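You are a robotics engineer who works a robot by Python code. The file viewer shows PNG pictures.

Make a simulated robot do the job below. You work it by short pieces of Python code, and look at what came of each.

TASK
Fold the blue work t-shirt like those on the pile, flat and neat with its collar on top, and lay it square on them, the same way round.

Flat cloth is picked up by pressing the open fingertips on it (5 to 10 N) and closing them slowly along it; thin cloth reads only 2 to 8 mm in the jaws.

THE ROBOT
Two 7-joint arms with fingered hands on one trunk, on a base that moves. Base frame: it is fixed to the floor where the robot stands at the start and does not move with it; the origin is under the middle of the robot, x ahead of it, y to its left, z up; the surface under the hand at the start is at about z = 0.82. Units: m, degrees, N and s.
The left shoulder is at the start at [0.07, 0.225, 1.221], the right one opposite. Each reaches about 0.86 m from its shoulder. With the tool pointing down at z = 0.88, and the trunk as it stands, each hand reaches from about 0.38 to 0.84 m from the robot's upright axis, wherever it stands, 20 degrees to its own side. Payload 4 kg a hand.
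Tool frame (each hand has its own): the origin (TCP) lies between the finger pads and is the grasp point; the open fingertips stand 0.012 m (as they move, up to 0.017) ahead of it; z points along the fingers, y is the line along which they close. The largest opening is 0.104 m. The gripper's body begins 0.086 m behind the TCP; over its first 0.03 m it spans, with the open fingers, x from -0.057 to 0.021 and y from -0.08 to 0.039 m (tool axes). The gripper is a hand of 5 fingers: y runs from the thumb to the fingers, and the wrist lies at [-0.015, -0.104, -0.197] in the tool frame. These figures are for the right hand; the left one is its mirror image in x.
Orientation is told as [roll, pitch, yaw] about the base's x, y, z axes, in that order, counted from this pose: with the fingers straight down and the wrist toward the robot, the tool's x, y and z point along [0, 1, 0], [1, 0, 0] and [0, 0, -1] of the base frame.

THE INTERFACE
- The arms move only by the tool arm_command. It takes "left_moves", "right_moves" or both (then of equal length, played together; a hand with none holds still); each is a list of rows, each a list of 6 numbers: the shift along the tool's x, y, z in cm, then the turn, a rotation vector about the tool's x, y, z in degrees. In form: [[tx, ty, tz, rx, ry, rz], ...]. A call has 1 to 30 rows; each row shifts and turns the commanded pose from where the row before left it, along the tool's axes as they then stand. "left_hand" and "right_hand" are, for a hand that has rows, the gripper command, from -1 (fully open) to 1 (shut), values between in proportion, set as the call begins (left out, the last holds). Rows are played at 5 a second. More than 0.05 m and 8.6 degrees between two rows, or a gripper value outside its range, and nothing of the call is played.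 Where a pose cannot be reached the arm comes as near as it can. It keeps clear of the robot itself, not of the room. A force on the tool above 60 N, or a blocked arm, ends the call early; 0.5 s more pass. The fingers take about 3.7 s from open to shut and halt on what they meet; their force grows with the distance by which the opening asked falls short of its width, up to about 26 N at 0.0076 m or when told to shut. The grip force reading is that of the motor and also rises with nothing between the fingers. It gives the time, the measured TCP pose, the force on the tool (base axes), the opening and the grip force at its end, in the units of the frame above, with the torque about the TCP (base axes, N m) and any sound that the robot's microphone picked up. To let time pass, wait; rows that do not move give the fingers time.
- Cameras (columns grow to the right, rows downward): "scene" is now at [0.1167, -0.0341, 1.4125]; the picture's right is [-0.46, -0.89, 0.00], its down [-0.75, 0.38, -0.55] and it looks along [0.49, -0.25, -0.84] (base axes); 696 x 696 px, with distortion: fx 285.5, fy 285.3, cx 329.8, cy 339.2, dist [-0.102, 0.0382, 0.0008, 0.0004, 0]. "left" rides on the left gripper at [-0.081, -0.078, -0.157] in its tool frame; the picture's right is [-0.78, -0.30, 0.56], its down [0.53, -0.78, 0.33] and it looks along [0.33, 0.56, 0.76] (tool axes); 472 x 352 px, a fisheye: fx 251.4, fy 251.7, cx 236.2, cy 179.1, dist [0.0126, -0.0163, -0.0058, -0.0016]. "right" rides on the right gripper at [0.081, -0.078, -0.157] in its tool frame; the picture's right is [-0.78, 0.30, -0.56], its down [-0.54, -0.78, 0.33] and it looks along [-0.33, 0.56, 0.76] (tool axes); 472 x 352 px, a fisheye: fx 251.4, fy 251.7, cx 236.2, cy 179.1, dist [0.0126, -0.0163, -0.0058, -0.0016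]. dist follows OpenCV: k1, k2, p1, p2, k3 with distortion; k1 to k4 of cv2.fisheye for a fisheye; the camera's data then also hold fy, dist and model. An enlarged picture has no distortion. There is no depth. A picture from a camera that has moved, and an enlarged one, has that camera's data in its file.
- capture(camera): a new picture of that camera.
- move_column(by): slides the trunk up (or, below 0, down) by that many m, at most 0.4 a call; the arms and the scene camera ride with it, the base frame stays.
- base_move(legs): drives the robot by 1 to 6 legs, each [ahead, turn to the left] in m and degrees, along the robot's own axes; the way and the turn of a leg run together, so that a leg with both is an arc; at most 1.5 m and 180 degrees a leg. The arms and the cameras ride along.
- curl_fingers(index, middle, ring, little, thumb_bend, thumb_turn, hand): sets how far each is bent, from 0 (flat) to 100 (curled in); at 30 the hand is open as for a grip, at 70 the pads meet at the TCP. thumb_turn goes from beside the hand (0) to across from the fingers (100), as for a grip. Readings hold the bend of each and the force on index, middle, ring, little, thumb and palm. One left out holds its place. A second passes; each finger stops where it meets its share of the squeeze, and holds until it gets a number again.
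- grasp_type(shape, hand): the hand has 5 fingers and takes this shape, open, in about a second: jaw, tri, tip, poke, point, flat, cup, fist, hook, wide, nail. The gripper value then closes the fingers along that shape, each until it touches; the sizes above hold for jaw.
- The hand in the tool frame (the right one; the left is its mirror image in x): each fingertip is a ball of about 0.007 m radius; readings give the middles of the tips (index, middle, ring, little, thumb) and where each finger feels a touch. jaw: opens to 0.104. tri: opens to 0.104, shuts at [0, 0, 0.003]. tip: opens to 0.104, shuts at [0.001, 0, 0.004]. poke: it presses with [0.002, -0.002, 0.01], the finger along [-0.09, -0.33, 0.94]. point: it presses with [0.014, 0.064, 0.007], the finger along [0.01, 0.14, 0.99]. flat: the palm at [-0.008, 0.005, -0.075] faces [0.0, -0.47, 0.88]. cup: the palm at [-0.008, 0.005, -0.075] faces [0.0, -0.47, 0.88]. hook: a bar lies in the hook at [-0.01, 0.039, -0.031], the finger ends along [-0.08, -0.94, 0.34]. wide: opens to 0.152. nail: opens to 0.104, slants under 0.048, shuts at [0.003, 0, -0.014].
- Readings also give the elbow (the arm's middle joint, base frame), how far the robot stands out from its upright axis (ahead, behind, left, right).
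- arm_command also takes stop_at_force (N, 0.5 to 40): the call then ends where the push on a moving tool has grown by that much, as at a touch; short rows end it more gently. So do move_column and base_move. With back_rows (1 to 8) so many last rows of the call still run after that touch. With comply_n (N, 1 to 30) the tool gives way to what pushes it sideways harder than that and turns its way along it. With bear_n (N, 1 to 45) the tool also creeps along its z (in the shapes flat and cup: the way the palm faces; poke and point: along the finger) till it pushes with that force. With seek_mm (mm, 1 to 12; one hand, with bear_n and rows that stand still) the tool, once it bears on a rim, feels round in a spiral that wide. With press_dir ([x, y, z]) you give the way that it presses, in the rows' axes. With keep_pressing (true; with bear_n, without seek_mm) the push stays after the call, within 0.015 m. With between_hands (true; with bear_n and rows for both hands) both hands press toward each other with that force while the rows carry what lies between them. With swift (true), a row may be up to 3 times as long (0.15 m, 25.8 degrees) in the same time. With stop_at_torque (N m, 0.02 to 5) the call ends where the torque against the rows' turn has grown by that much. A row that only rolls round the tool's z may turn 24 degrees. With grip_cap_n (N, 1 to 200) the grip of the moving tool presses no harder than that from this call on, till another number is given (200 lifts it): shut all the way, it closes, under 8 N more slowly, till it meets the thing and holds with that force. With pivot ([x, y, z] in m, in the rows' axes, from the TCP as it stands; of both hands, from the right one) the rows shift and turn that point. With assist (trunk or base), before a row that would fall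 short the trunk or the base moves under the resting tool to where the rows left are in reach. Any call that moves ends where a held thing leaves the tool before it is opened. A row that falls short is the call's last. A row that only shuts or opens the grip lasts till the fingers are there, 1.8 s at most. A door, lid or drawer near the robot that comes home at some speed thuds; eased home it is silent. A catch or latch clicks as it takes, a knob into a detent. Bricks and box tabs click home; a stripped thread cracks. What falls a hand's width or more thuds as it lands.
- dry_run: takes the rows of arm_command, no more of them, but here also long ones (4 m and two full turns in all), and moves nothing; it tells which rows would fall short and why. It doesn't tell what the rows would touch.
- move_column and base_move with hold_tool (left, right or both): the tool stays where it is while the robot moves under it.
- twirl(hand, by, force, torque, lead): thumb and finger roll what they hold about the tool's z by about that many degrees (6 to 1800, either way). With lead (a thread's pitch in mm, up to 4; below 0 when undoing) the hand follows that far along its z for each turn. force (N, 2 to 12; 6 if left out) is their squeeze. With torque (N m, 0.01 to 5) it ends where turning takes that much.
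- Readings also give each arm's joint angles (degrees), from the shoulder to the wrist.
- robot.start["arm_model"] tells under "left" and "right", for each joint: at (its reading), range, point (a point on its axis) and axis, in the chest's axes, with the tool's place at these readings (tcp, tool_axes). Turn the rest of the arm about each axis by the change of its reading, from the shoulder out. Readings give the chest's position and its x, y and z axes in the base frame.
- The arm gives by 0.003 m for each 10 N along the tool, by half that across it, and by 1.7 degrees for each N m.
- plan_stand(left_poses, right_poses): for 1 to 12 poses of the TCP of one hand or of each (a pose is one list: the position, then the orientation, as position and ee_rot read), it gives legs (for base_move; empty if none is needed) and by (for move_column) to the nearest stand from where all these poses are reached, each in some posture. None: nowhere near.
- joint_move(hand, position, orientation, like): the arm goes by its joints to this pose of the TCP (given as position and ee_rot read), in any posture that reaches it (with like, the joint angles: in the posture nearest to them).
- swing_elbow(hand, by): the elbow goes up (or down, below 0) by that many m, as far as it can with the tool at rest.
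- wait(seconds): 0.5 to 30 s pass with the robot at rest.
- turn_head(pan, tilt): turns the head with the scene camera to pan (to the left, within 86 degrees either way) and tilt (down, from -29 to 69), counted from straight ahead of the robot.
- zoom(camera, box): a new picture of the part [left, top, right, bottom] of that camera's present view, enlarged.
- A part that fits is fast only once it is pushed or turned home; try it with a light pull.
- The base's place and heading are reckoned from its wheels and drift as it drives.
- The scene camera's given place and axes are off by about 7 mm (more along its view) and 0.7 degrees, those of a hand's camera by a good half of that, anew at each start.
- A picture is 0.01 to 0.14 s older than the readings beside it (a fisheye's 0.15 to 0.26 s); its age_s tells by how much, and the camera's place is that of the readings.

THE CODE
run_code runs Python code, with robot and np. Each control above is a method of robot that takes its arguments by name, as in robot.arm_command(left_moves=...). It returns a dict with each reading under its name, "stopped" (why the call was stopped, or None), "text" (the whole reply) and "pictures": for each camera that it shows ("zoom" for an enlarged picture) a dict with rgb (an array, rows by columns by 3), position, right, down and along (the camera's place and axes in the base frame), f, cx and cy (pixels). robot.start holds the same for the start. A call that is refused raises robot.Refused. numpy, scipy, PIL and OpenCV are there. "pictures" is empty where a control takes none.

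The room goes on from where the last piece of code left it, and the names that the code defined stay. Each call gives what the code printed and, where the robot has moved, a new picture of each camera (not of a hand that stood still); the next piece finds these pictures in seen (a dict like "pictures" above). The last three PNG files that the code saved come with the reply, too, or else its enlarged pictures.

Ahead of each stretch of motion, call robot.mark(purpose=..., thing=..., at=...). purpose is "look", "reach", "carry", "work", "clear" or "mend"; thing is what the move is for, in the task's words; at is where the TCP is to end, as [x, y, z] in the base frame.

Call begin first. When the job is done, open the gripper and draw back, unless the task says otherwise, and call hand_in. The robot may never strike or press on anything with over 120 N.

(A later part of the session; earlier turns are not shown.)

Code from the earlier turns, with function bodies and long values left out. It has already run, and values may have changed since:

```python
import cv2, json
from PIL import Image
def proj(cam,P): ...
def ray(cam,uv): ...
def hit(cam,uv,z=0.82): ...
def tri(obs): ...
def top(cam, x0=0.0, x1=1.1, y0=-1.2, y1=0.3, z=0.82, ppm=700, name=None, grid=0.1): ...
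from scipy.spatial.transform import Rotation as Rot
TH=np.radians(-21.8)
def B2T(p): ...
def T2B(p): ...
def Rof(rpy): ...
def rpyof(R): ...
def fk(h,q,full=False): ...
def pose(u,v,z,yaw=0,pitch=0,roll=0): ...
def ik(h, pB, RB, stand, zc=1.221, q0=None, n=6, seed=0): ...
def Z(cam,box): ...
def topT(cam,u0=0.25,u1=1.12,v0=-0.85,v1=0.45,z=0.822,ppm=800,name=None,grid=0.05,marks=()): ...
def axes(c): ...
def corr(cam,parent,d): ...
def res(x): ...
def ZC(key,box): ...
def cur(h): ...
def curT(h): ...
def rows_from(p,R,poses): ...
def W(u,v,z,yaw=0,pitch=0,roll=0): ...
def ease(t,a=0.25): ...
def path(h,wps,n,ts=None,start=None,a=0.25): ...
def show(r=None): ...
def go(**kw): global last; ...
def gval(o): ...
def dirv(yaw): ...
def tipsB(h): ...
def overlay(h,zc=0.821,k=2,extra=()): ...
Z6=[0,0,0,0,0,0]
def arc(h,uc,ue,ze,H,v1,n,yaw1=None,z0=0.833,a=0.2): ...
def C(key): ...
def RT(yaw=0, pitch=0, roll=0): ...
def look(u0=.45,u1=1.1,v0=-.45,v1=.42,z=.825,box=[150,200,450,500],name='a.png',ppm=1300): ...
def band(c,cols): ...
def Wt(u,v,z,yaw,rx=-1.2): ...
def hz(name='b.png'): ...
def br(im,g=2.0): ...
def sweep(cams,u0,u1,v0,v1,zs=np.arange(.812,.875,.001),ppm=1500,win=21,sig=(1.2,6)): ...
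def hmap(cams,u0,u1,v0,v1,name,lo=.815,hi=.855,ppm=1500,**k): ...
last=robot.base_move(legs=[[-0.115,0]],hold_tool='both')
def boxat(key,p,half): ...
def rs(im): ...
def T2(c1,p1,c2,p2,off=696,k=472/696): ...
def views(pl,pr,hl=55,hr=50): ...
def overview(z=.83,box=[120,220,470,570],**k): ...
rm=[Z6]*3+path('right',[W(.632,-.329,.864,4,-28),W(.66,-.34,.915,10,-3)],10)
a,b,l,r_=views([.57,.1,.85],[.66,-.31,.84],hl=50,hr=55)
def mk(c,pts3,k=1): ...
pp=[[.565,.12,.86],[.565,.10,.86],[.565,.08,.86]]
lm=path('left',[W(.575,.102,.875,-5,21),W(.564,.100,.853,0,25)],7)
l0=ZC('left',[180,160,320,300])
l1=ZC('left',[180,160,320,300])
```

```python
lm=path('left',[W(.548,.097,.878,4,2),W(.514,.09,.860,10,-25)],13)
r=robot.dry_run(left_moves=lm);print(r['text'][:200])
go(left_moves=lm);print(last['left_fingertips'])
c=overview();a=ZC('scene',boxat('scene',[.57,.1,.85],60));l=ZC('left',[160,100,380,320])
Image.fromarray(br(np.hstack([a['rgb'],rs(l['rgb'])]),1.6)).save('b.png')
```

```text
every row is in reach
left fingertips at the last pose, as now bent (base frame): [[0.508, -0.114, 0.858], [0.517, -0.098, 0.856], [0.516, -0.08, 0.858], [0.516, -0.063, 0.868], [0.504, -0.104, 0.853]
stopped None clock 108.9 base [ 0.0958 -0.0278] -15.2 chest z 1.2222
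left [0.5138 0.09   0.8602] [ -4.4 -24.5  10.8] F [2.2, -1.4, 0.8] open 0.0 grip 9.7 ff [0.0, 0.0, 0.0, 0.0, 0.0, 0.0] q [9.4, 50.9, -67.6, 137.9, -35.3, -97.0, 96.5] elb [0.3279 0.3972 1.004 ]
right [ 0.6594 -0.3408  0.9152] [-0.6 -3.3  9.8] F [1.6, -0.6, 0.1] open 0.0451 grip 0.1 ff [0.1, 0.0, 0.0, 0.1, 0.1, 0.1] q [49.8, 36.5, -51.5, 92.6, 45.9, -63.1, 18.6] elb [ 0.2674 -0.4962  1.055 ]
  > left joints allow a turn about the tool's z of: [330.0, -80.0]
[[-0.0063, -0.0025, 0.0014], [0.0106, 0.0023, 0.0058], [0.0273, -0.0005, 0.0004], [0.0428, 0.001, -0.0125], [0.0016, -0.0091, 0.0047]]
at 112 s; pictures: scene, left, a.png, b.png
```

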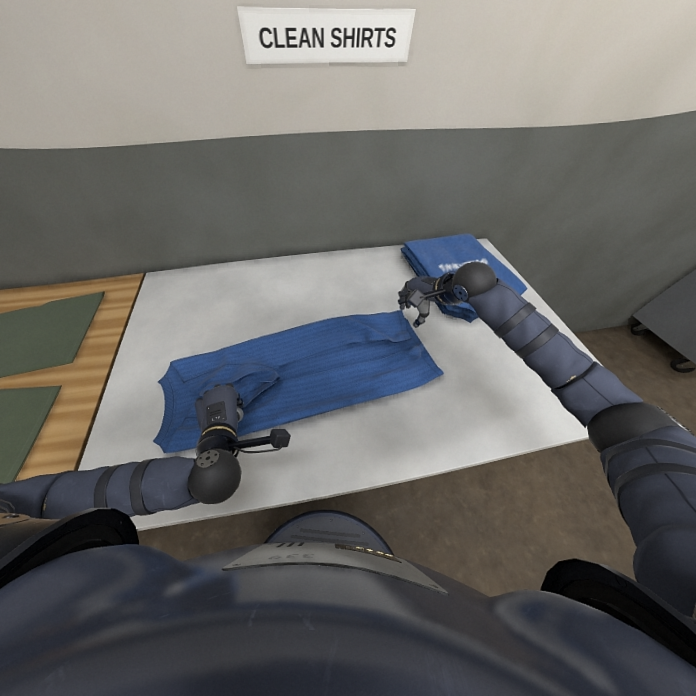

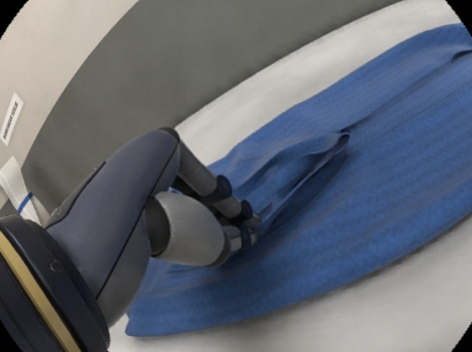

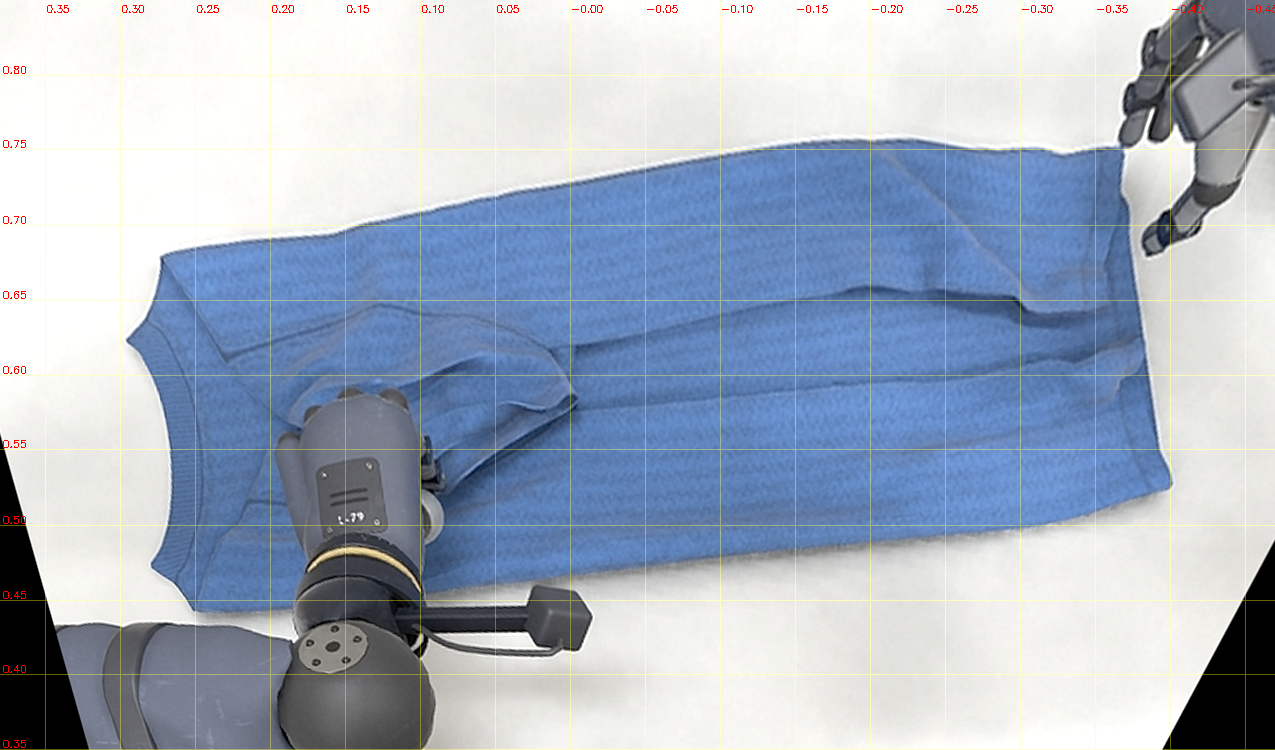

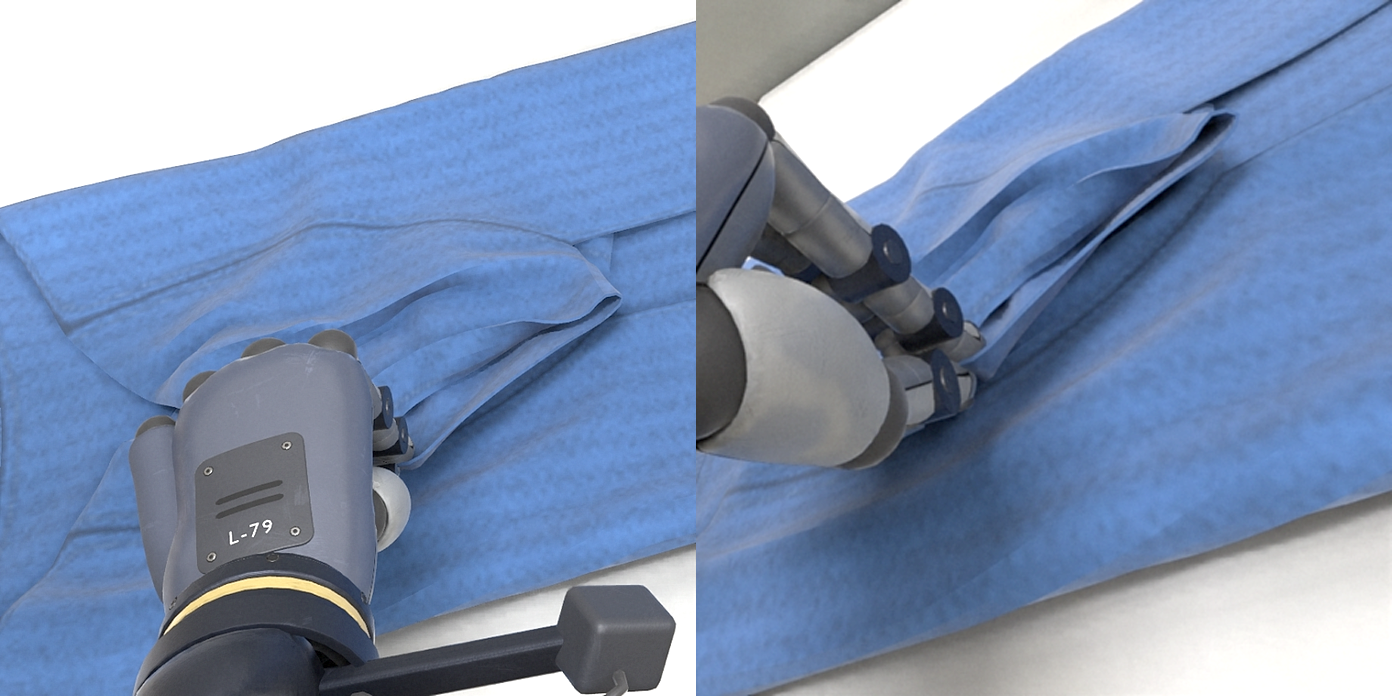

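```python
lm=path('left',[W(.503,.088,.860,8,-20)],4)
r=robot.dry_run(left_moves=lm);print(r['text'][:200])
go(left_moves=lm)
robot.mark(purpose='clear',thing='blue work t-shirt, far sleeve',at=list(T2B([.52,-.08,.93])))
lm=[Z6]*3+path('left',[W(.497,.082,.885,4,-12),W(.505,.03,.925,-6,-3),W(.52,-.08,.93,-15,0)],10)
r=robot.dry_run(left_moves=lm);print(r['text'][:300])
if 'fall short' not in r['text']:
    go(left_moves=lm,left_hand=gval(.045))
    c=overview();a=ZC('scene',boxat('scene',[.57,.12,.85],60))
    Image.fromarray(br(a['rgb'],1.6)).save('b.png')
```

```text
every row is in reach
left fingertips at the last pose, as now bent (base frame): [[0.497, -0.111, 0.858], [0.508, -0.096, 0.855], [0.505, -0.078, 0.858], [0.507, -0.062, 0.869], [0.494, -0.101, 0.853
stopped None clock 116.6 base [ 0.0958 -0.0278] -15.2 chest z 1.2222
left [0.5028 0.0883 0.8602] [ -3.1 -19.9   8.6] F [0.2, 0.2, 0.6] open 0.0 grip 10.1 ff [0.1, 0.0, 0.1, 0.0, 0.0, 0.1] q [9.7, 51.6, -66.3, 140.3, -29.4, -97.3, 93.9] elb [0.3304 0.3992 1.007 ]
right [ 0.6595 -0.3407  0.9152] [-0.6 -3.3  9.8] F [1.6, -0.6, 0.1] open 0.0451 grip 0.0 ff [0.1, 0.0, 0.0, 0.1, 0.0, 0.0] q [49.8, 36.5, -51.5, 92.6, 45.9, -63.1, 18.6] elb [ 0.2674 -0.4962  1.055 ]
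  > left joints allow a turn about the tool's z of: [330.0, -80.0]
left hand would fall short: row 6, 7 (row 6: joint 4 at its end (1 is at the shoulder); short by 0.022 m and 6.0 degrees; another posture of the arm reaches the last pose; with assist the robot looks for a place from which the rows are in reach)
left fingertips at the last pose, as now bent (base fr
at 117 s; pictures: scene, left
```

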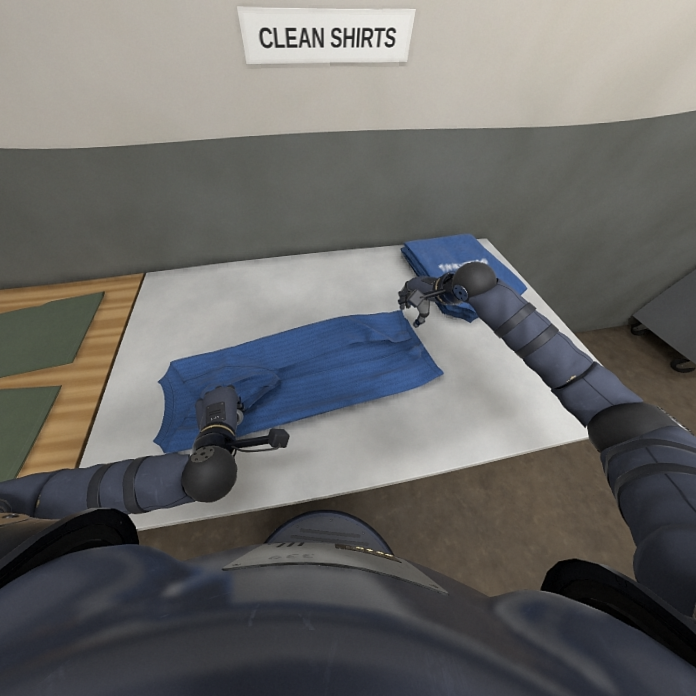

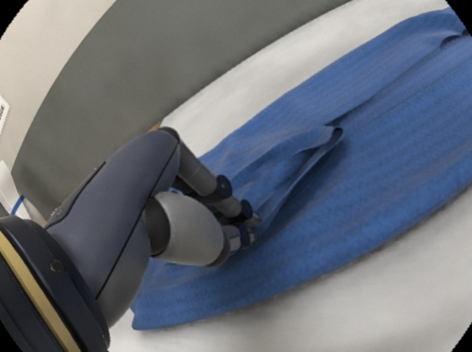

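```python
lm=[Z6]*3+path('left',[W(.503,.078,.878,0,-6),W(.515,.03,.915,-10,5),W(.53,-.10,.925,-15,3)],12)
r=robot.dry_run(left_moves=lm);print(r['text'][:300])
if 'fall short' not in r['text']:
    go(left_moves=lm,left_hand=gval(.045))
    c=overview();a=ZC('scene',boxat('scene',[.57,.12,.85],60))
    Image.fromarray(br(a['rgb'],1.6)).save('b.png')
```

```text
every row is in reach
left fingertips at the last pose, as now bent (base frame): [[0.449, -0.294, 0.923], [0.466, -0.284, 0.919], [0.471, -0.267, 0.925], [0.482, -0.256, 0.936], [0.451, -0.283, 0.922]]
stopped None clock 124.7 base [ 0.0958 -0.0278] -15.2 chest z 1.2221
left [ 0.5302 -0.1005  0.925 ] [ -0.7   2.9 -14.9] F [-0.6, 1.4, 0.6] open 0.0439 grip 0.1 ff [0.0, 0.0, 0.1, 0.0, 0.0, 0.0] q [42.5, 22.6, -61.2, 124.4, 19.2, -107.0, 68.7] elb [0.4611 0.2232 0.999 ]
right [ 0.6595 -0.3407  0.9153] [-0.6 -3.3  9.8] F [1.1, -1.5, 0.2] open 0.0451 grip 0.0 ff [0.0, 0.0, 0.0, 0.1, 0.0, 0.0] q [49.9, 36.5, -51.5, 92.6, 45.9, -63.2, 18.6] elb [ 0.2674 -0.4962  1.055 ]
  > left joints allow a turn about the tool's z of: [250.0, -10.0]
at 125 s; pictures: scene, left, a.png, b.png
```

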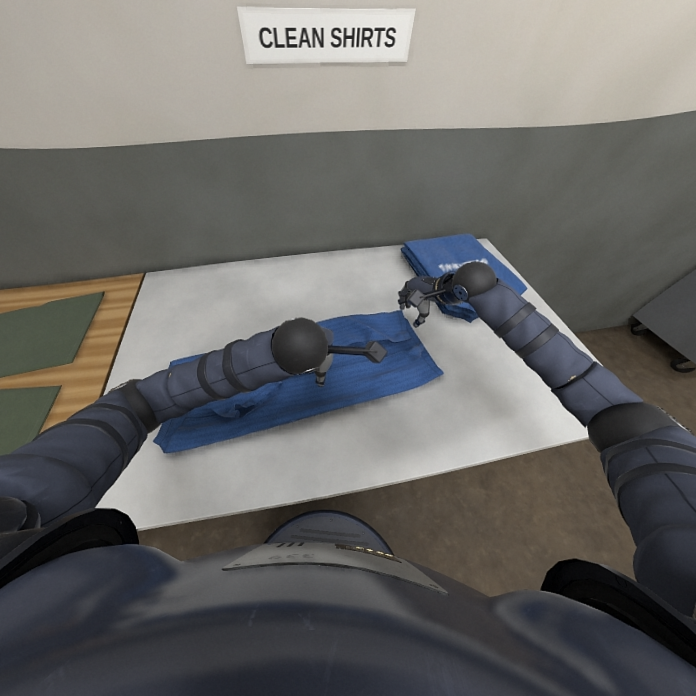

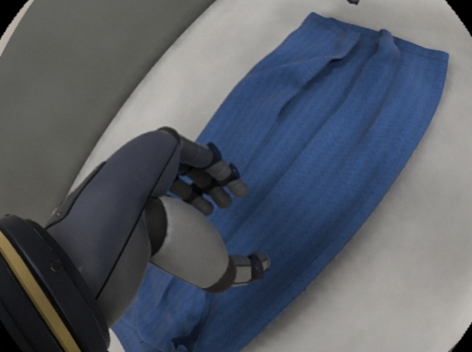

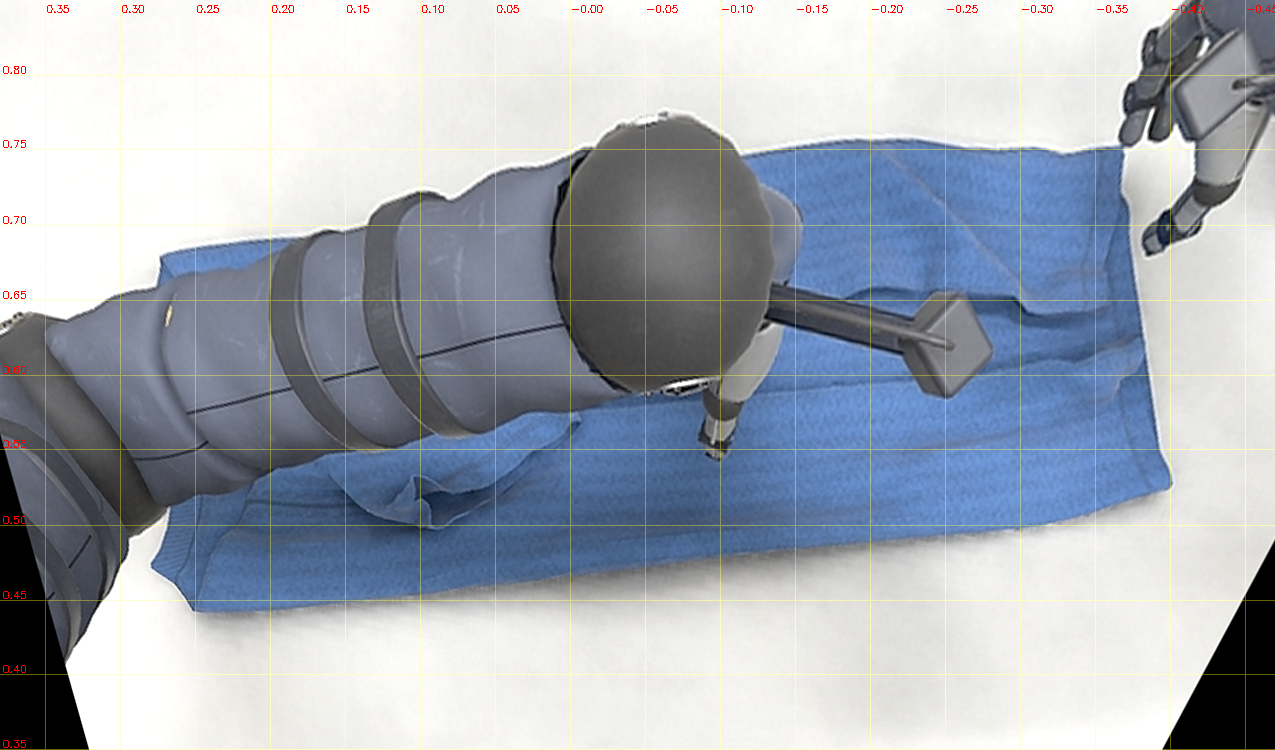

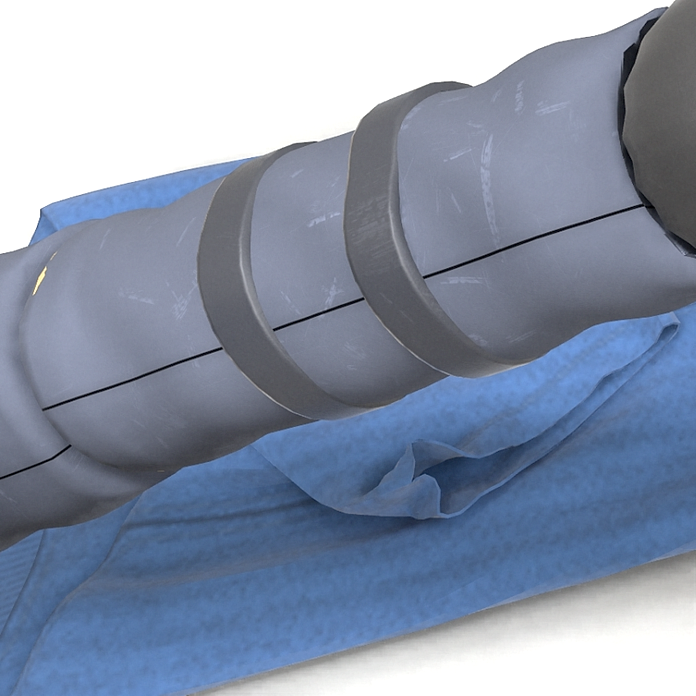

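```python
def stand_now():
    s=last['robot x, y, heading'];p=B2T([s[0],s[1],0]);return (p[0],p[1],s[2]-np.degrees(TH))
def remap(pose,st,dz=0):
    s0=stand_now();Rz=Rot.from_euler('z',s0[2]-st[2],degrees=True).as_matrix()
    return (T2B([s0[0],s0[1],0])+Rz@(pose[0]-T2B([st[0],st[1],dz])),Rz@pose[1])
def dry(seq,verbose=True):
    L=rows_from(*cur('left'),[remap(s[0],*s[2:]) for s in seq]);Rr=rows_from(*cur('right'),[remap(s[1],*s[2:]) for s in seq])
    t=robot.dry_run(left_moves=L,right_moves=Rr)['text']
    t=' | '.join(x for x in t.split('\n') if 'fingertips at' not in x)
    return t
s0=stand_now();print(s0)
# roll<0 about +u : tool z swings toward -v
print(RT(0,0,-45)[:,2],B2T(RT(0,0,-45)[:,2]))
for hd in (-15,0,10):
  for ro in (30,50):
    s1=(s0[0],s0[1],hd)
    seq=[(W(.535,-.25,.92,-10),W(.728,-.338,.90,15),s0),(W(.535,-.37,.835,-5),W(.728,-.338,.835,15),s0),
         (W(.535,-.35,1.0,-5,0,-10),W(.738,-.325,1.0,15,0,-10),s0),(W(.525,-.27,1.10,-5,0,-ro*.5),W(.73,-.245,1.10,15,0,-ro*.5),s0),
         (W(.525,-.27,1.10,-5,0,-ro*.5),W(.73,-.245,1.10,15,0,-ro*.5),s1),
         (W(.51,-.14,1.02,-5,0,-ro*.8),W(.715,-.115,1.02,15,0,-ro*.8),s1),(W(.495,-.03,.87,-5,0,-ro),W(.70,-.005,.87,15,0,-ro),s1)]
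    print(hd,ro,dry(seq))
```

```text
(np.float64(0.09578097109562422), np.float64(-0.027819517896239633), np.float64(-15.2))
[-0.2626 -0.6565 -0.7071] [ 0.     -0.7071 -0.7071]
-15 30 left hand would fall short: row 2 (row 2: the arm would meet the robot's body; short by 0.025 m and 1.0 degrees; another posture of the arm reaches the last pose; with assist the robot looks for a place from which the rows are in reach) | right hand would fall short: row 7 (row 7: the arm would meet the robot's body; short by 0.031 m and 1.0 degrees; no clear posture reaches the last pose from here; it does with the base 0.1 m ahead and 0.0 to the left and the trunk moved by -0.15; it does with the tool turned by [29.0, -5.0, -4.0] degrees about the base axes; with assist the robot looks for a place from which the rows are in reach)
-15 50 left hand would fall short: row 2 (row 2: the arm would meet the robot's body; short by 0.025 m and 1.0 degrees; another posture of the arm reaches the last pose; with assist the robot looks for a place from which the rows are in reach) | right hand would fall short: row 7 (row 7: the arm would meet the robot's body; short by 0.108 m and 6.0 degrees; no clear posture reaches the last pose from here; with assist the robot looks for a place from which the rows are in reach)
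0 30 left hand would fall short: row 2 (row 2: the arm would meet the robot's body; short by 0.025 m and 1.0 degrees; another posture of the arm reaches the last pose; with assist the robot looks for a place from which the rows are in reach)
0 50 left hand would fall short: row 2 (row 2: the arm would meet the robot's body; short by 0.025 m and 1.0 degrees; another posture of the arm reaches the last pose; with assist the robot looks for a place from which the rows are in reach)
10 30 left hand would fall short: row 2, 5 (row 2: the arm would meet the robot's body; short by 0.025 m and 1.0 degrees; another posture of the arm reaches the last pose; with assist the robot looks for a place from which the rows are in reach)
10 50 left hand would fall short: row 2 (row 2: the arm would meet the robot's body; short by 0.025 m and 1.0 degrees; another posture of the arm reaches the last pose; with assist the robot looks for a place from which the rows are in reach)
at 125 s; pictures: scene
```

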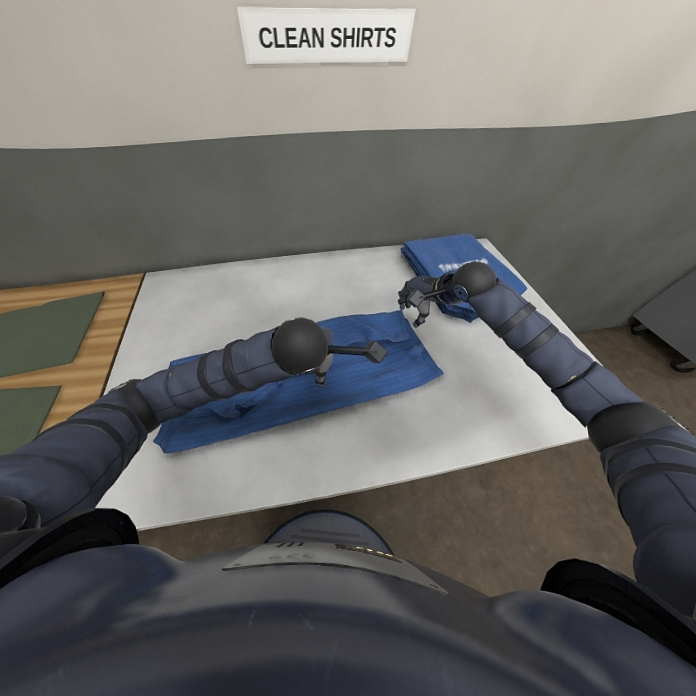

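```python
print('same spot:',dry([(W(.6,-.1,.95,0),W(.6,-.11,.95,0),s0)]))
for hd in (-20,-24,-28):
    s1=(s0[0],s0[1],hd)
    for yl in (-5,-25):
        seq=[(W(.535,-.2,.92,-10),W(.728,-.338,.90,15),s1),(W(.535,-.3,.89,yl),W(.728,-.338,.87,15),s1),(W(.535,-.37,.835,yl),W(.728,-.338,.835,15),s1)]
        print(hd,yl,dry(seq))
```

```text
same spot: left hand would fall short: row 1 (row 1: the arm would meet the other arm; short by 0.008 m and 2.0 degrees; another posture of the arm reaches the last pose; with assist the robot looks for a place from which the rows are in reach) | right hand would fall short: row 1 (row 1: the arm would meet the other arm; short by 0.033 m and 1.0 degrees; another posture of the arm reaches the last pose; with assist the robot looks for a place from which the rows are in reach)
-20 -5 left hand would fall short: row 3 (row 3: the arm would meet the robot's body; short by 0.014 m and 0.0 degrees; another posture of the arm reaches the last pose; with assist the robot looks for a place from which the rows are in reach)
-20 -25 every row is in reach
-24 -5 left hand would fall short: row 3 (row 3: the arm would meet the other arm; short by 0.024 m and 0.0 degrees; another posture of the arm reaches the last pose; with assist the robot looks for a place from which the rows are in reach)
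-24 -25 every row is in reach
-28 -5 left hand would fall short: row 3 (row 3: the arm would meet the other arm; short by 0.039 m and 0.0 degrees; another posture of the arm reaches the last pose; with assist the robot looks for a place from which the rows are in reach)
-28 -25 every row is in reach
at 125 s; pictures: scene
```

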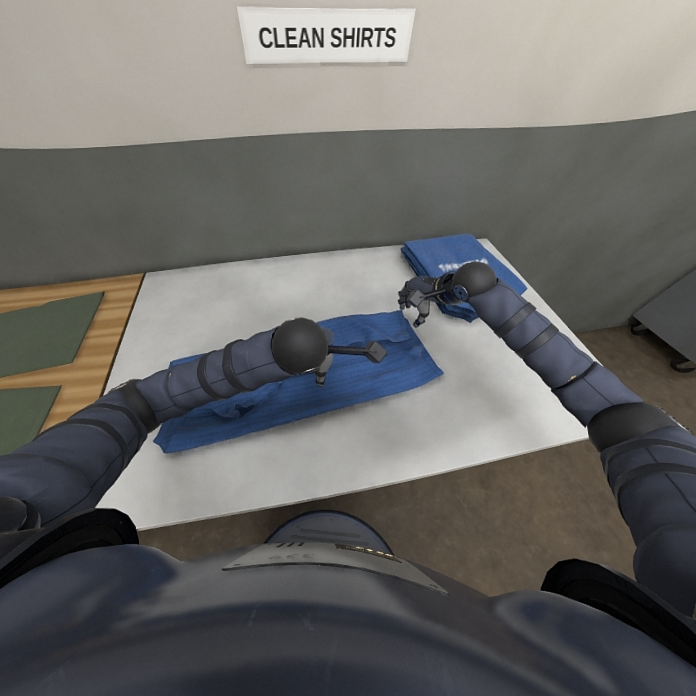

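```python
def pair(c,z,ang,half=.105,tilt=0,dyl=0,dyr=0):
    # ang: direction from left hand to right hand (table frame); tilt: tool leans toward the shirt's front side
    d=dirv(ang);n=dirv(ang+90);out=[]
    for s,dy in((-1,dyl),(1,dyr)):
        p=np.array(c)+s*half*d
        R=Rot.from_euler('z',TH).as_matrix()@Rot.from_rotvec(np.radians(tilt)*np.r_[d,0]).as_matrix()@Rof([0,0,ang+dy])
        out.append((T2B([*p,z]),R))
    return tuple(out)
print(B2T(pair((.6,0),1,7,tilt=70)[0][1][:,2]),B2T(pair((.6,0),1,-86,tilt=70)[0][1][:,2]))
sA=(s0[0],s0[1],0)
pick=[pair((.6,-.06),.92,7,dyl=-10,dyr=8)+(sA,),pair((.6,-.03),.835,7,dyl=-10,dyr=8)+(sA,),pair((.6,-.08),1.0,0,tilt=10,dyl=-10,dyr=8)+(sA,),
      pair((.6,-.17),1.15,-20,tilt=30,dyl=-10,dyr=8)+(sA,),pair((.62,-.2),1.24,-50,tilt=55,dyl=-10,dyr=8)+(sA,),pair((.65,-.2),1.26,-70,tilt=70,dyl=-10,dyr=8)+(sA,)]
print(dry(pick))
for sB in [(.17,-.35,-20),(.2,-.3,-25),(.15,-.45,-10),(.12,-.6,0)]:
    seq=pick+[pair((.9,-.61),1.25,-86,tilt=75,dyl=-10,dyr=8)+(sB,),pair((.99,-.61),1.2,-86,tilt=75,dyl=-10,dyr=8)+(sB,),pair((.86,-.62),1.06,-86,tilt=75,dyl=-10,dyr=8)+(sB,),pair((.74,-.635),.93,-86,tilt=75,dyl=-10,dyr=8)+(sB,)]
    print(sB,dry(seq))
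```

```text
[-0.1145  0.9327 -0.342 ] [ 0.9374  0.0655 -0.342 ]
every row is in reach
(0.17, -0.35, -20) every row is in reach
(0.2, -0.3, -25) every row is in reach
(0.15, -0.45, -10) every row is in reach
(0.12, -0.6, 0) every row is in reach
at 125 s; pictures: scene
```

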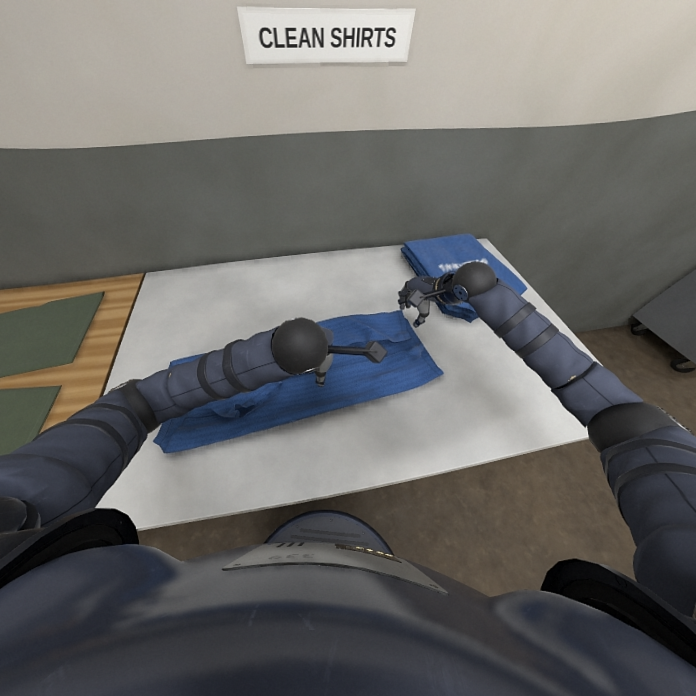

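```python
gL=np.array([.536,-.359]);gR=np.array([.719,-.333]);yL,yR=-30,14
lm=path('left',[W(.533,-.28,.905,-26),Wt(*gL,.872,yL)],12);rm=path('right',[W(.715,-.335,.905,yR),Wt(*gR,.872,yR)],12,ts=[.5,1])
dn=[[0,0,2,0,0,0]]*2
r=robot.dry_run(left_moves=lm+dn,right_moves=rm+dn);print(r['text'][:600])
if 'fall short' not in r['text']:
    robot.mark(purpose='reach',thing='blue work t-shirt, hem corners',at=list(T2B([*gR,.835])))
    go(left_moves=lm,right_moves=rm,left_hand=gval(.04),right_hand=gval(.04),grip_cap_n=12)
    Image.fromarray(br(np.hstack([overlay('left',.824)[200:,200:800],overlay('right',.824)[200:,200:800]]),1.4)).save('b.png')
    c=overview()
```

```text
every row is in reach
left fingertips at the last pose, as now bent (base frame): [[0.378, -0.56, 0.83], [0.392, -0.549, 0.83], [0.406, -0.54, 0.834], [0.418, -0.532, 0.846], [0.346, -0.51, 0.829]]
right fingertips at the last pose, as now bent (base frame): [[0.575, -0.574, 0.828], [0.572, -0.591, 0.828], [0.571, -0.607, 0.832], [0.57, -0.623, 0.844], [0.515, -0.572, 0.828]]
stopped None clock 127.5 base [ 0.0958 -0.0278] -15.2 chest z 1.2214
left [ 0.5361 -0.3591  0.8732] [ -0.2  -1.2 -29.8] F [-0.6, 1.2, -1.2] open 0.0401 grip 0.1 ff [0.0, 0.0, 0.1, 0.0, 0.0, 0.1] q [64.1, -11.0, -88.0, 72.9, 27.3, -76.2, 74.0] elb [0.4785 0.018  1.082 ]
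right [ 0.7196 -0.3327  0.8715] [ 0.1 -1.2 14.2] F [0.5, -2.3, -0.1] open 0.041 grip 0.0 ff [0.0, 0.0, 0.0, 0.1, 0.1, 0.0] q [55.0, 25.9, -55.1, 69.9, 52.2, -56.0, 4.4] elb [ 0.3181 -0.4533  1.057 ]
  > left joints allow a turn about the tool's z of: [90.0, -20.0]
  > right joints allow a turn about the tool's z of: [30.0, -60.0]
at 127 s; pictures: scene, right, left, b.png, a.png
```

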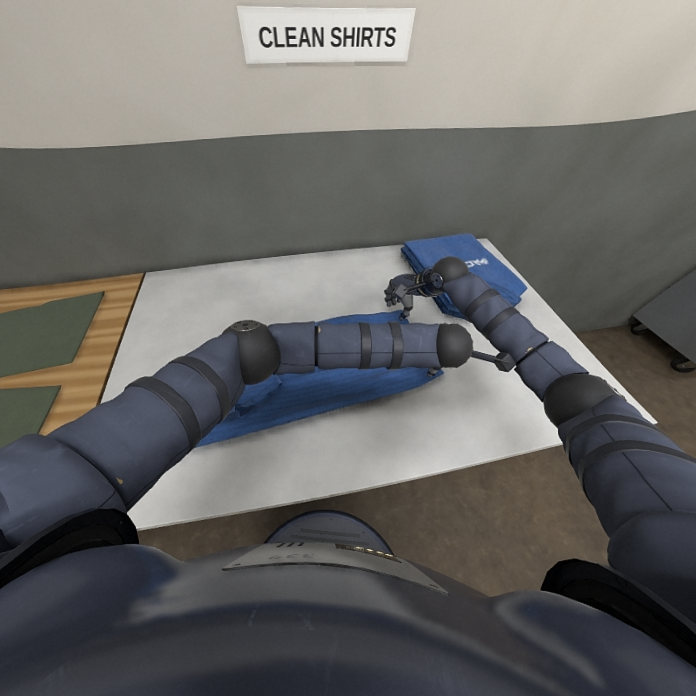

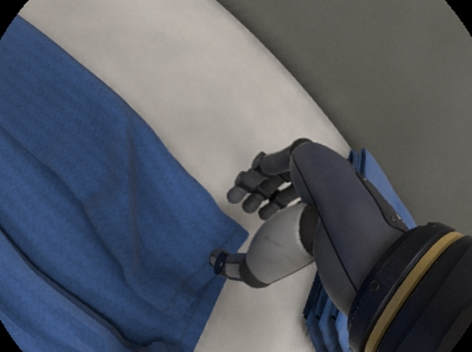

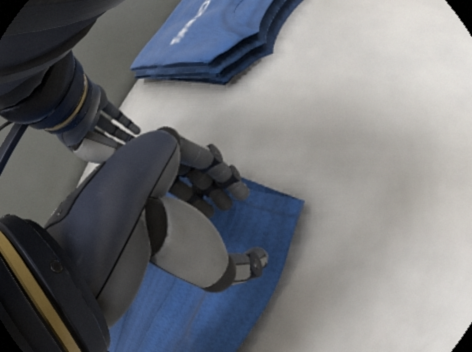

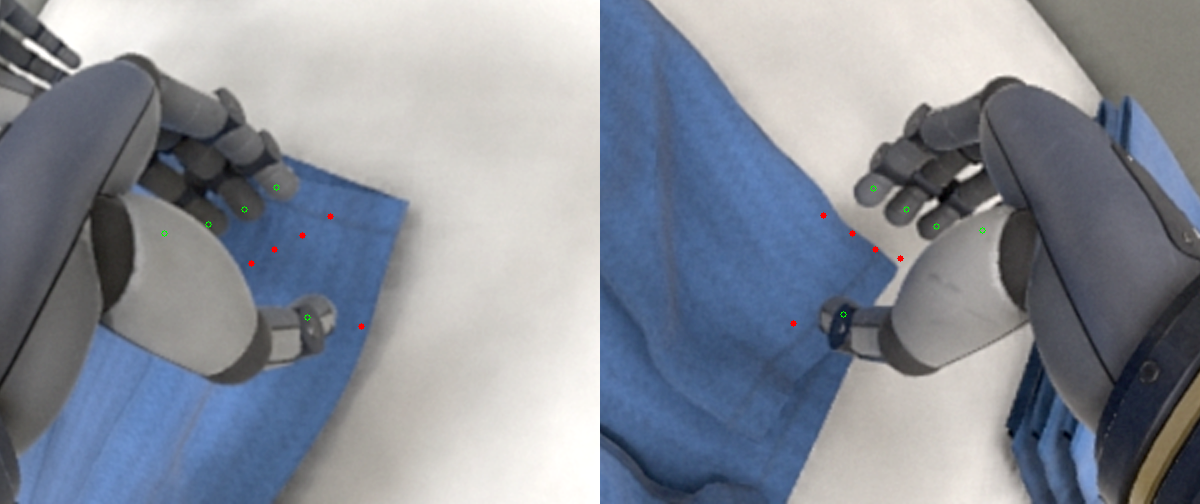

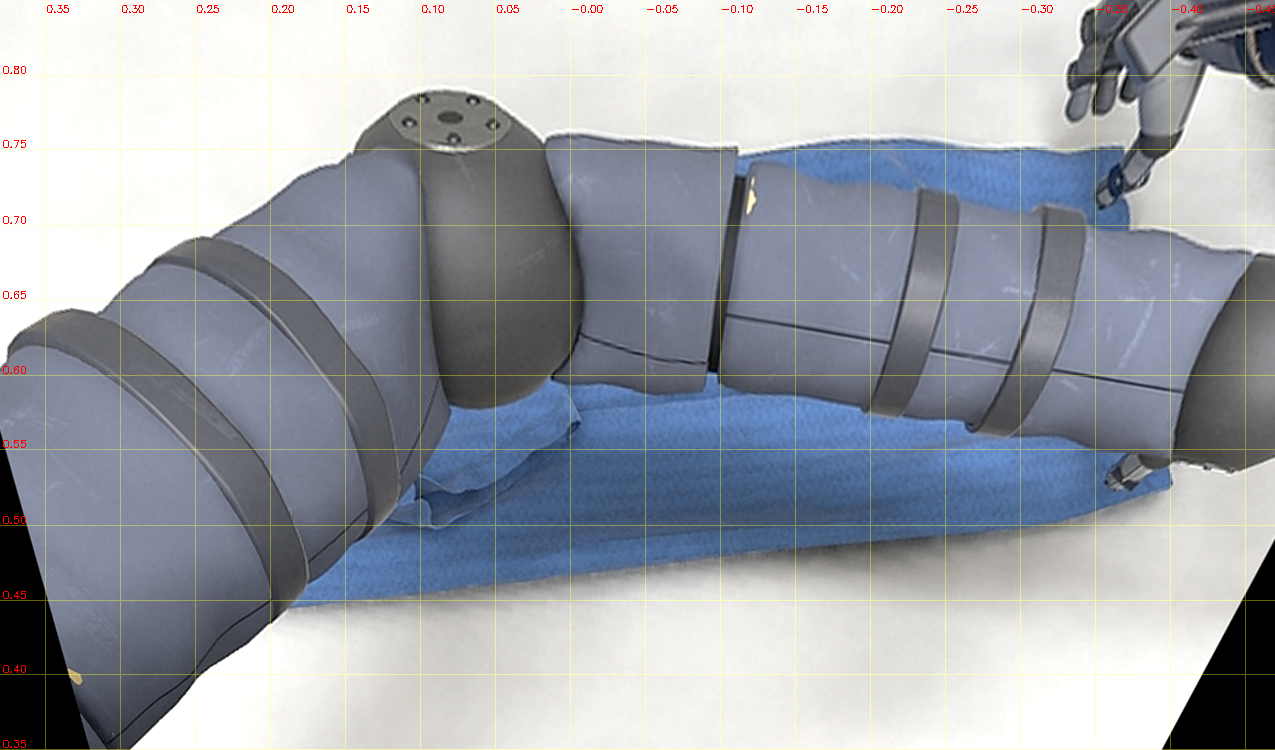

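```python
go(left_moves=[[0,0,0.6,0,0,0]]*4+[Z6]*6,right_moves=[[0,-0.05,0.6,0,0,0]]*4+[Z6]*6,bear_n=8)
go(left_moves=[Z6]*11,right_moves=[Z6]*11,bear_n=8,left_hand=1,right_hand=1,grip_cap_n=12)
print(last['left_fingertips'],last['right_fingertips'])
l0=ZC('left',[150,110,350,310]);r0=ZC('right',[130,120,330,320])
robot.mark(purpose='work',thing='blue work t-shirt, fold the hem up to the shoulders',at=list(T2B([.70,0,.87])))
pL,_=curT('left');pR,_=curT('right')
lm=path('left',[W(pL[0],pL[1]+.002,.895,yL,0,-3)],5);rm=path('right',[W(pR[0],pR[1]+.002,.895,yR,0,-3)],5)
go(left_moves=lm,right_moves=rm);print(last['left_fingertips'],last['right_fingertips'])
l1=ZC('left',[150,110,350,310]);r1=ZC('right',[130,120,330,320])
Image.fromarray(br(np.vstack([np.hstack([l0['rgb'],r0['rgb']]),np.hstack([l1['rgb'],r1['rgb']])]),1.6)).save('b.png')
```

```text
stopped None clock 129.7 base [ 0.0958 -0.0278] -15.2 chest z 1.2215
left [ 0.5369 -0.3603  0.8334] [ -0.4  -1.9 -29.9] F [0.5, -0.1, 8.0] open 0.0386 grip 0.1 ff [0.0, 0.1, 0.0, 0.0, 0.0, 0.1] q [60.2, -11.8, -90.0, 68.0, 23.4, -71.1, 74.6] elb [0.4672 0.0167 1.063 ]
right [ 0.7184 -0.3328  0.8357] [ 0.  -1.2 14.2] F [0.4, -2.0, 8.4] open 0.0398 grip 0.0 ff [0.1, 0.0, 0.1, 0.1, 0.0, 0.1] q [52.6, 24.3, -55.4, 65.6, 51.6, -51.5, 2.0] elb [ 0.3153 -0.4436  1.044 ]
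  > left_mean force: [0.6, -0.35, 6.02]
  > right_mean force: [0.49, -2.03, 6.24]
  > left joints allow a turn about the tool's z of: [90.0, -10.0]
  > right joints allow a turn about the tool's z of: [20.0, -50.0]
stopped None clock 134.4 base [ 0.0958 -0.0278] -15.2 chest z 1.2215
left [ 0.5374 -0.3606  0.8345] [ -0.5  -1.9 -29.8] F [1.9, 0.0, 9.7] open 0.0 grip 11.9 ff [0.1, 0.0, 0.1, 0.0, 0.0, 0.1] q [60.3, -11.9, -89.8, 67.9, 23.5, -71.2, 74.5] elb [0.4667 0.0154 1.063 ]
right [ 0.719  -0.3309  0.8354] [ 0.1 -1.4 14.2] F [0.7, 0.2, 7.4] open 0.0 grip 11.7 ff [0.0, 0.0, 0.1, 0.1, 0.0, 0.0] q [52.5, 24.2, -55.4, 65.6, 51.5, -51.3, 2.1] elb [ 0.3162 -0.4433  1.043 ]
  > left_mean force: [1.55, -0.99, 8.11]
  > right_mean force: [0.58, 0.35, 7.91]
  > left joints allow a turn about the tool's z of: [90.0, -10.0]
  > right joints allow a turn about the tool's z of: [20.0, -50.0]
[[-0.0061, 0.0099, 0.0049], [0.011, 0.0104, 0.0046], [0.0268, 0.0029, -0.0001], [0.0434, 0.0054, -0.0122], [0.0007, -0.0074, 0.0041]] [[0.0035, 0.0004, 0.0022], [-0.0117, 0.0022, 0.0043], [-0.0271, -0.0002, 0.0012], [-0.0426, 0.0025, -0.0114], [-0.0006, -0.0155, 0.0031]]
stopped None clock 135.9 base [ 0.0958 -0.0278] -15.2 chest z 1.2221
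left [ 0.5376 -0.3588  0.8893] [ -2.   -0.9 -30.2] F [1.9, 3.1, -0.4] open 0.0 grip 12.1 ff [0.0, 0.0, 0.1, 0.0, 0.0, 0.0] q [64.5, -9.7, -85.5, 74.9, 28.3, -76.6, 72.7] elb [0.4836 0.0243 1.085 ]
right [ 0.718  -0.3319  0.889 ] [-3.   1.  13.8] F [0.2, 0.0, -0.5] open 0.0 grip 12.0 ff [0.1, 0.1, 0.1, 0.0, 0.0, 0.0] q [56.9, 25.2, -55.5, 71.8, 48.7, -61.0, 6.9] elb [ 0.325  -0.4516  1.065 ]
  > left joints allow a turn about the tool's z of: [90.0, -20.0]
  > right joints allow a turn about the tool's z of: [20.0, -60.0]
[[-0.0061, 0.0099, 0.0049], [0.011, 0.0104, 0.0046], [0.0265, 0.0028, 0.0011], [0.0434, 0.0054, -0.0122], [0.0007, -0.0074, 0.0041]] [[0.0035, 0.0004, 0.0022], [-0.0113, 0.0013, 0.0042], [-0.0271, -0.0002, 0.0012], [-0.0426, 0.0025, -0.0114], [-0.0006, -0.0155, 0.0031]]
at 136 s; pictures: scene, right, left, b.png
```

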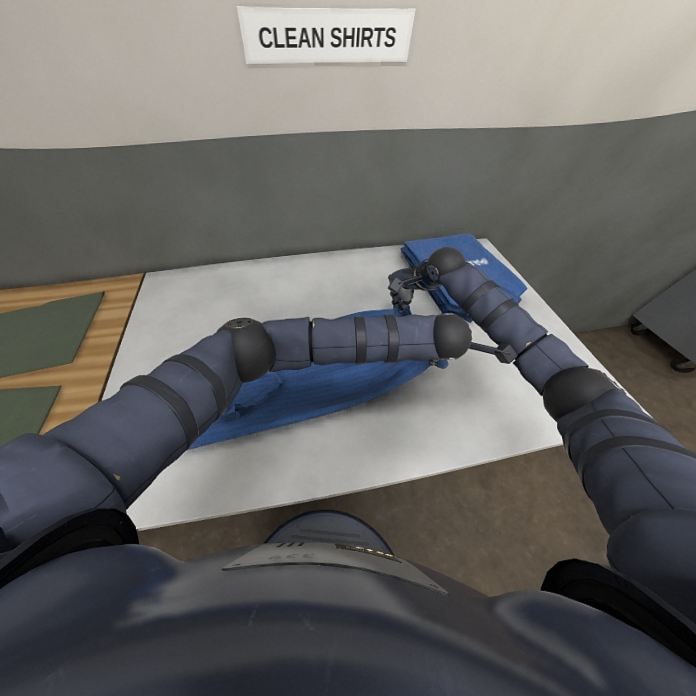

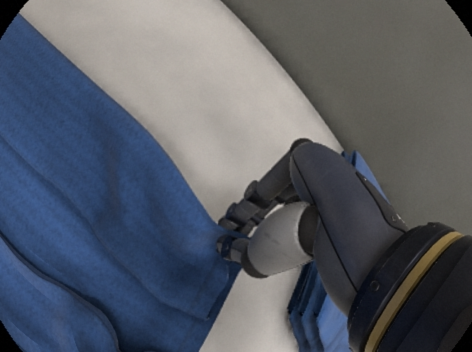

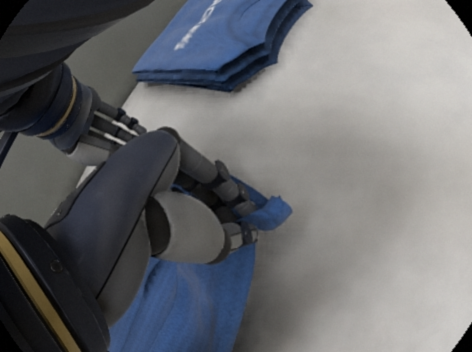

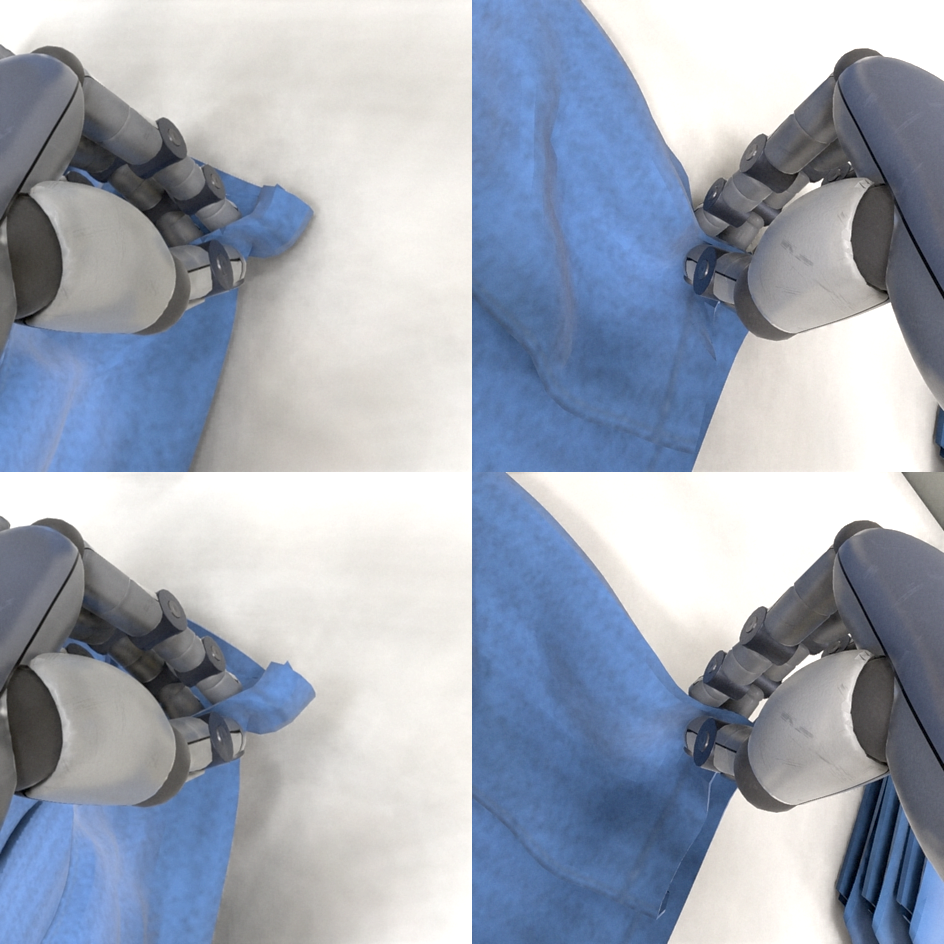

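```python
pL,_=curT('left');pR,_=curT('right')
lm=path('left',[W(.54,-.37,1.0,-27,0,-14),W(.54,-.375,1.11,-24,0,-24)],14);rm=path('right',[W(.722,-.346,1.0,14,0,-14),W(.723,-.352,1.11,14,0,-24)],14)
r=robot.dry_run(left_moves=lm,right_moves=rm);print(r['text'][:600])
if 'fall short' not in r['text']:
    go(left_moves=lm,right_moves=rm)
    c=overview()
```

```text
every row is in reach
left fingertips at the last pose, as now bent (base frame): [[0.365, -0.56, 1.11], [0.377, -0.549, 1.104], [0.384, -0.533, 1.1], [0.398, -0.52, 1.106], [0.357, -0.544, 1.105]]
right fingertips at the last pose, as now bent (base frame): [[0.541, -0.592, 1.105], [0.541, -0.607, 1.11], [0.538, -0.62, 1.119], [0.541, -0.63, 1.137], [0.525, -0.595, 1.109]]
stopped None clock 139.1 base [ 0.0958 -0.0278] -15.2 chest z 1.2226
left [ 0.5414 -0.3741  1.1096] [-22.3  -9.3 -22.2] F [-1.5, 2.4, -2.1] open 0.0 grip 12.1 ff [0.0, 0.0, 0.1, 0.0, 0.0, 0.0] q [93.0, -1.8, -85.2, 91.3, 46.6, -72.7, 97.7] elb [0.5316 0.0576 1.241 ]
right [ 0.7241 -0.3517  1.1092] [-23.3   5.9  12.8] F [-0.5, -0.2, -2.4] open 0.0 grip 11.7 ff [0.0, 0.0, 0.0, 0.1, 0.1, 0.0] q [81.2, 21.9, -59.1, 75.5, 45.6, -88.4, 5.2] elb [ 0.3766 -0.446   1.185 ]
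  > left joints allow a turn about the tool's z of: [60.0, -30.0]
  > right joints allow a turn about the tool's z of: [10.0, -60.0]
at 140 s; pictures: scene, right, left, a.png
```

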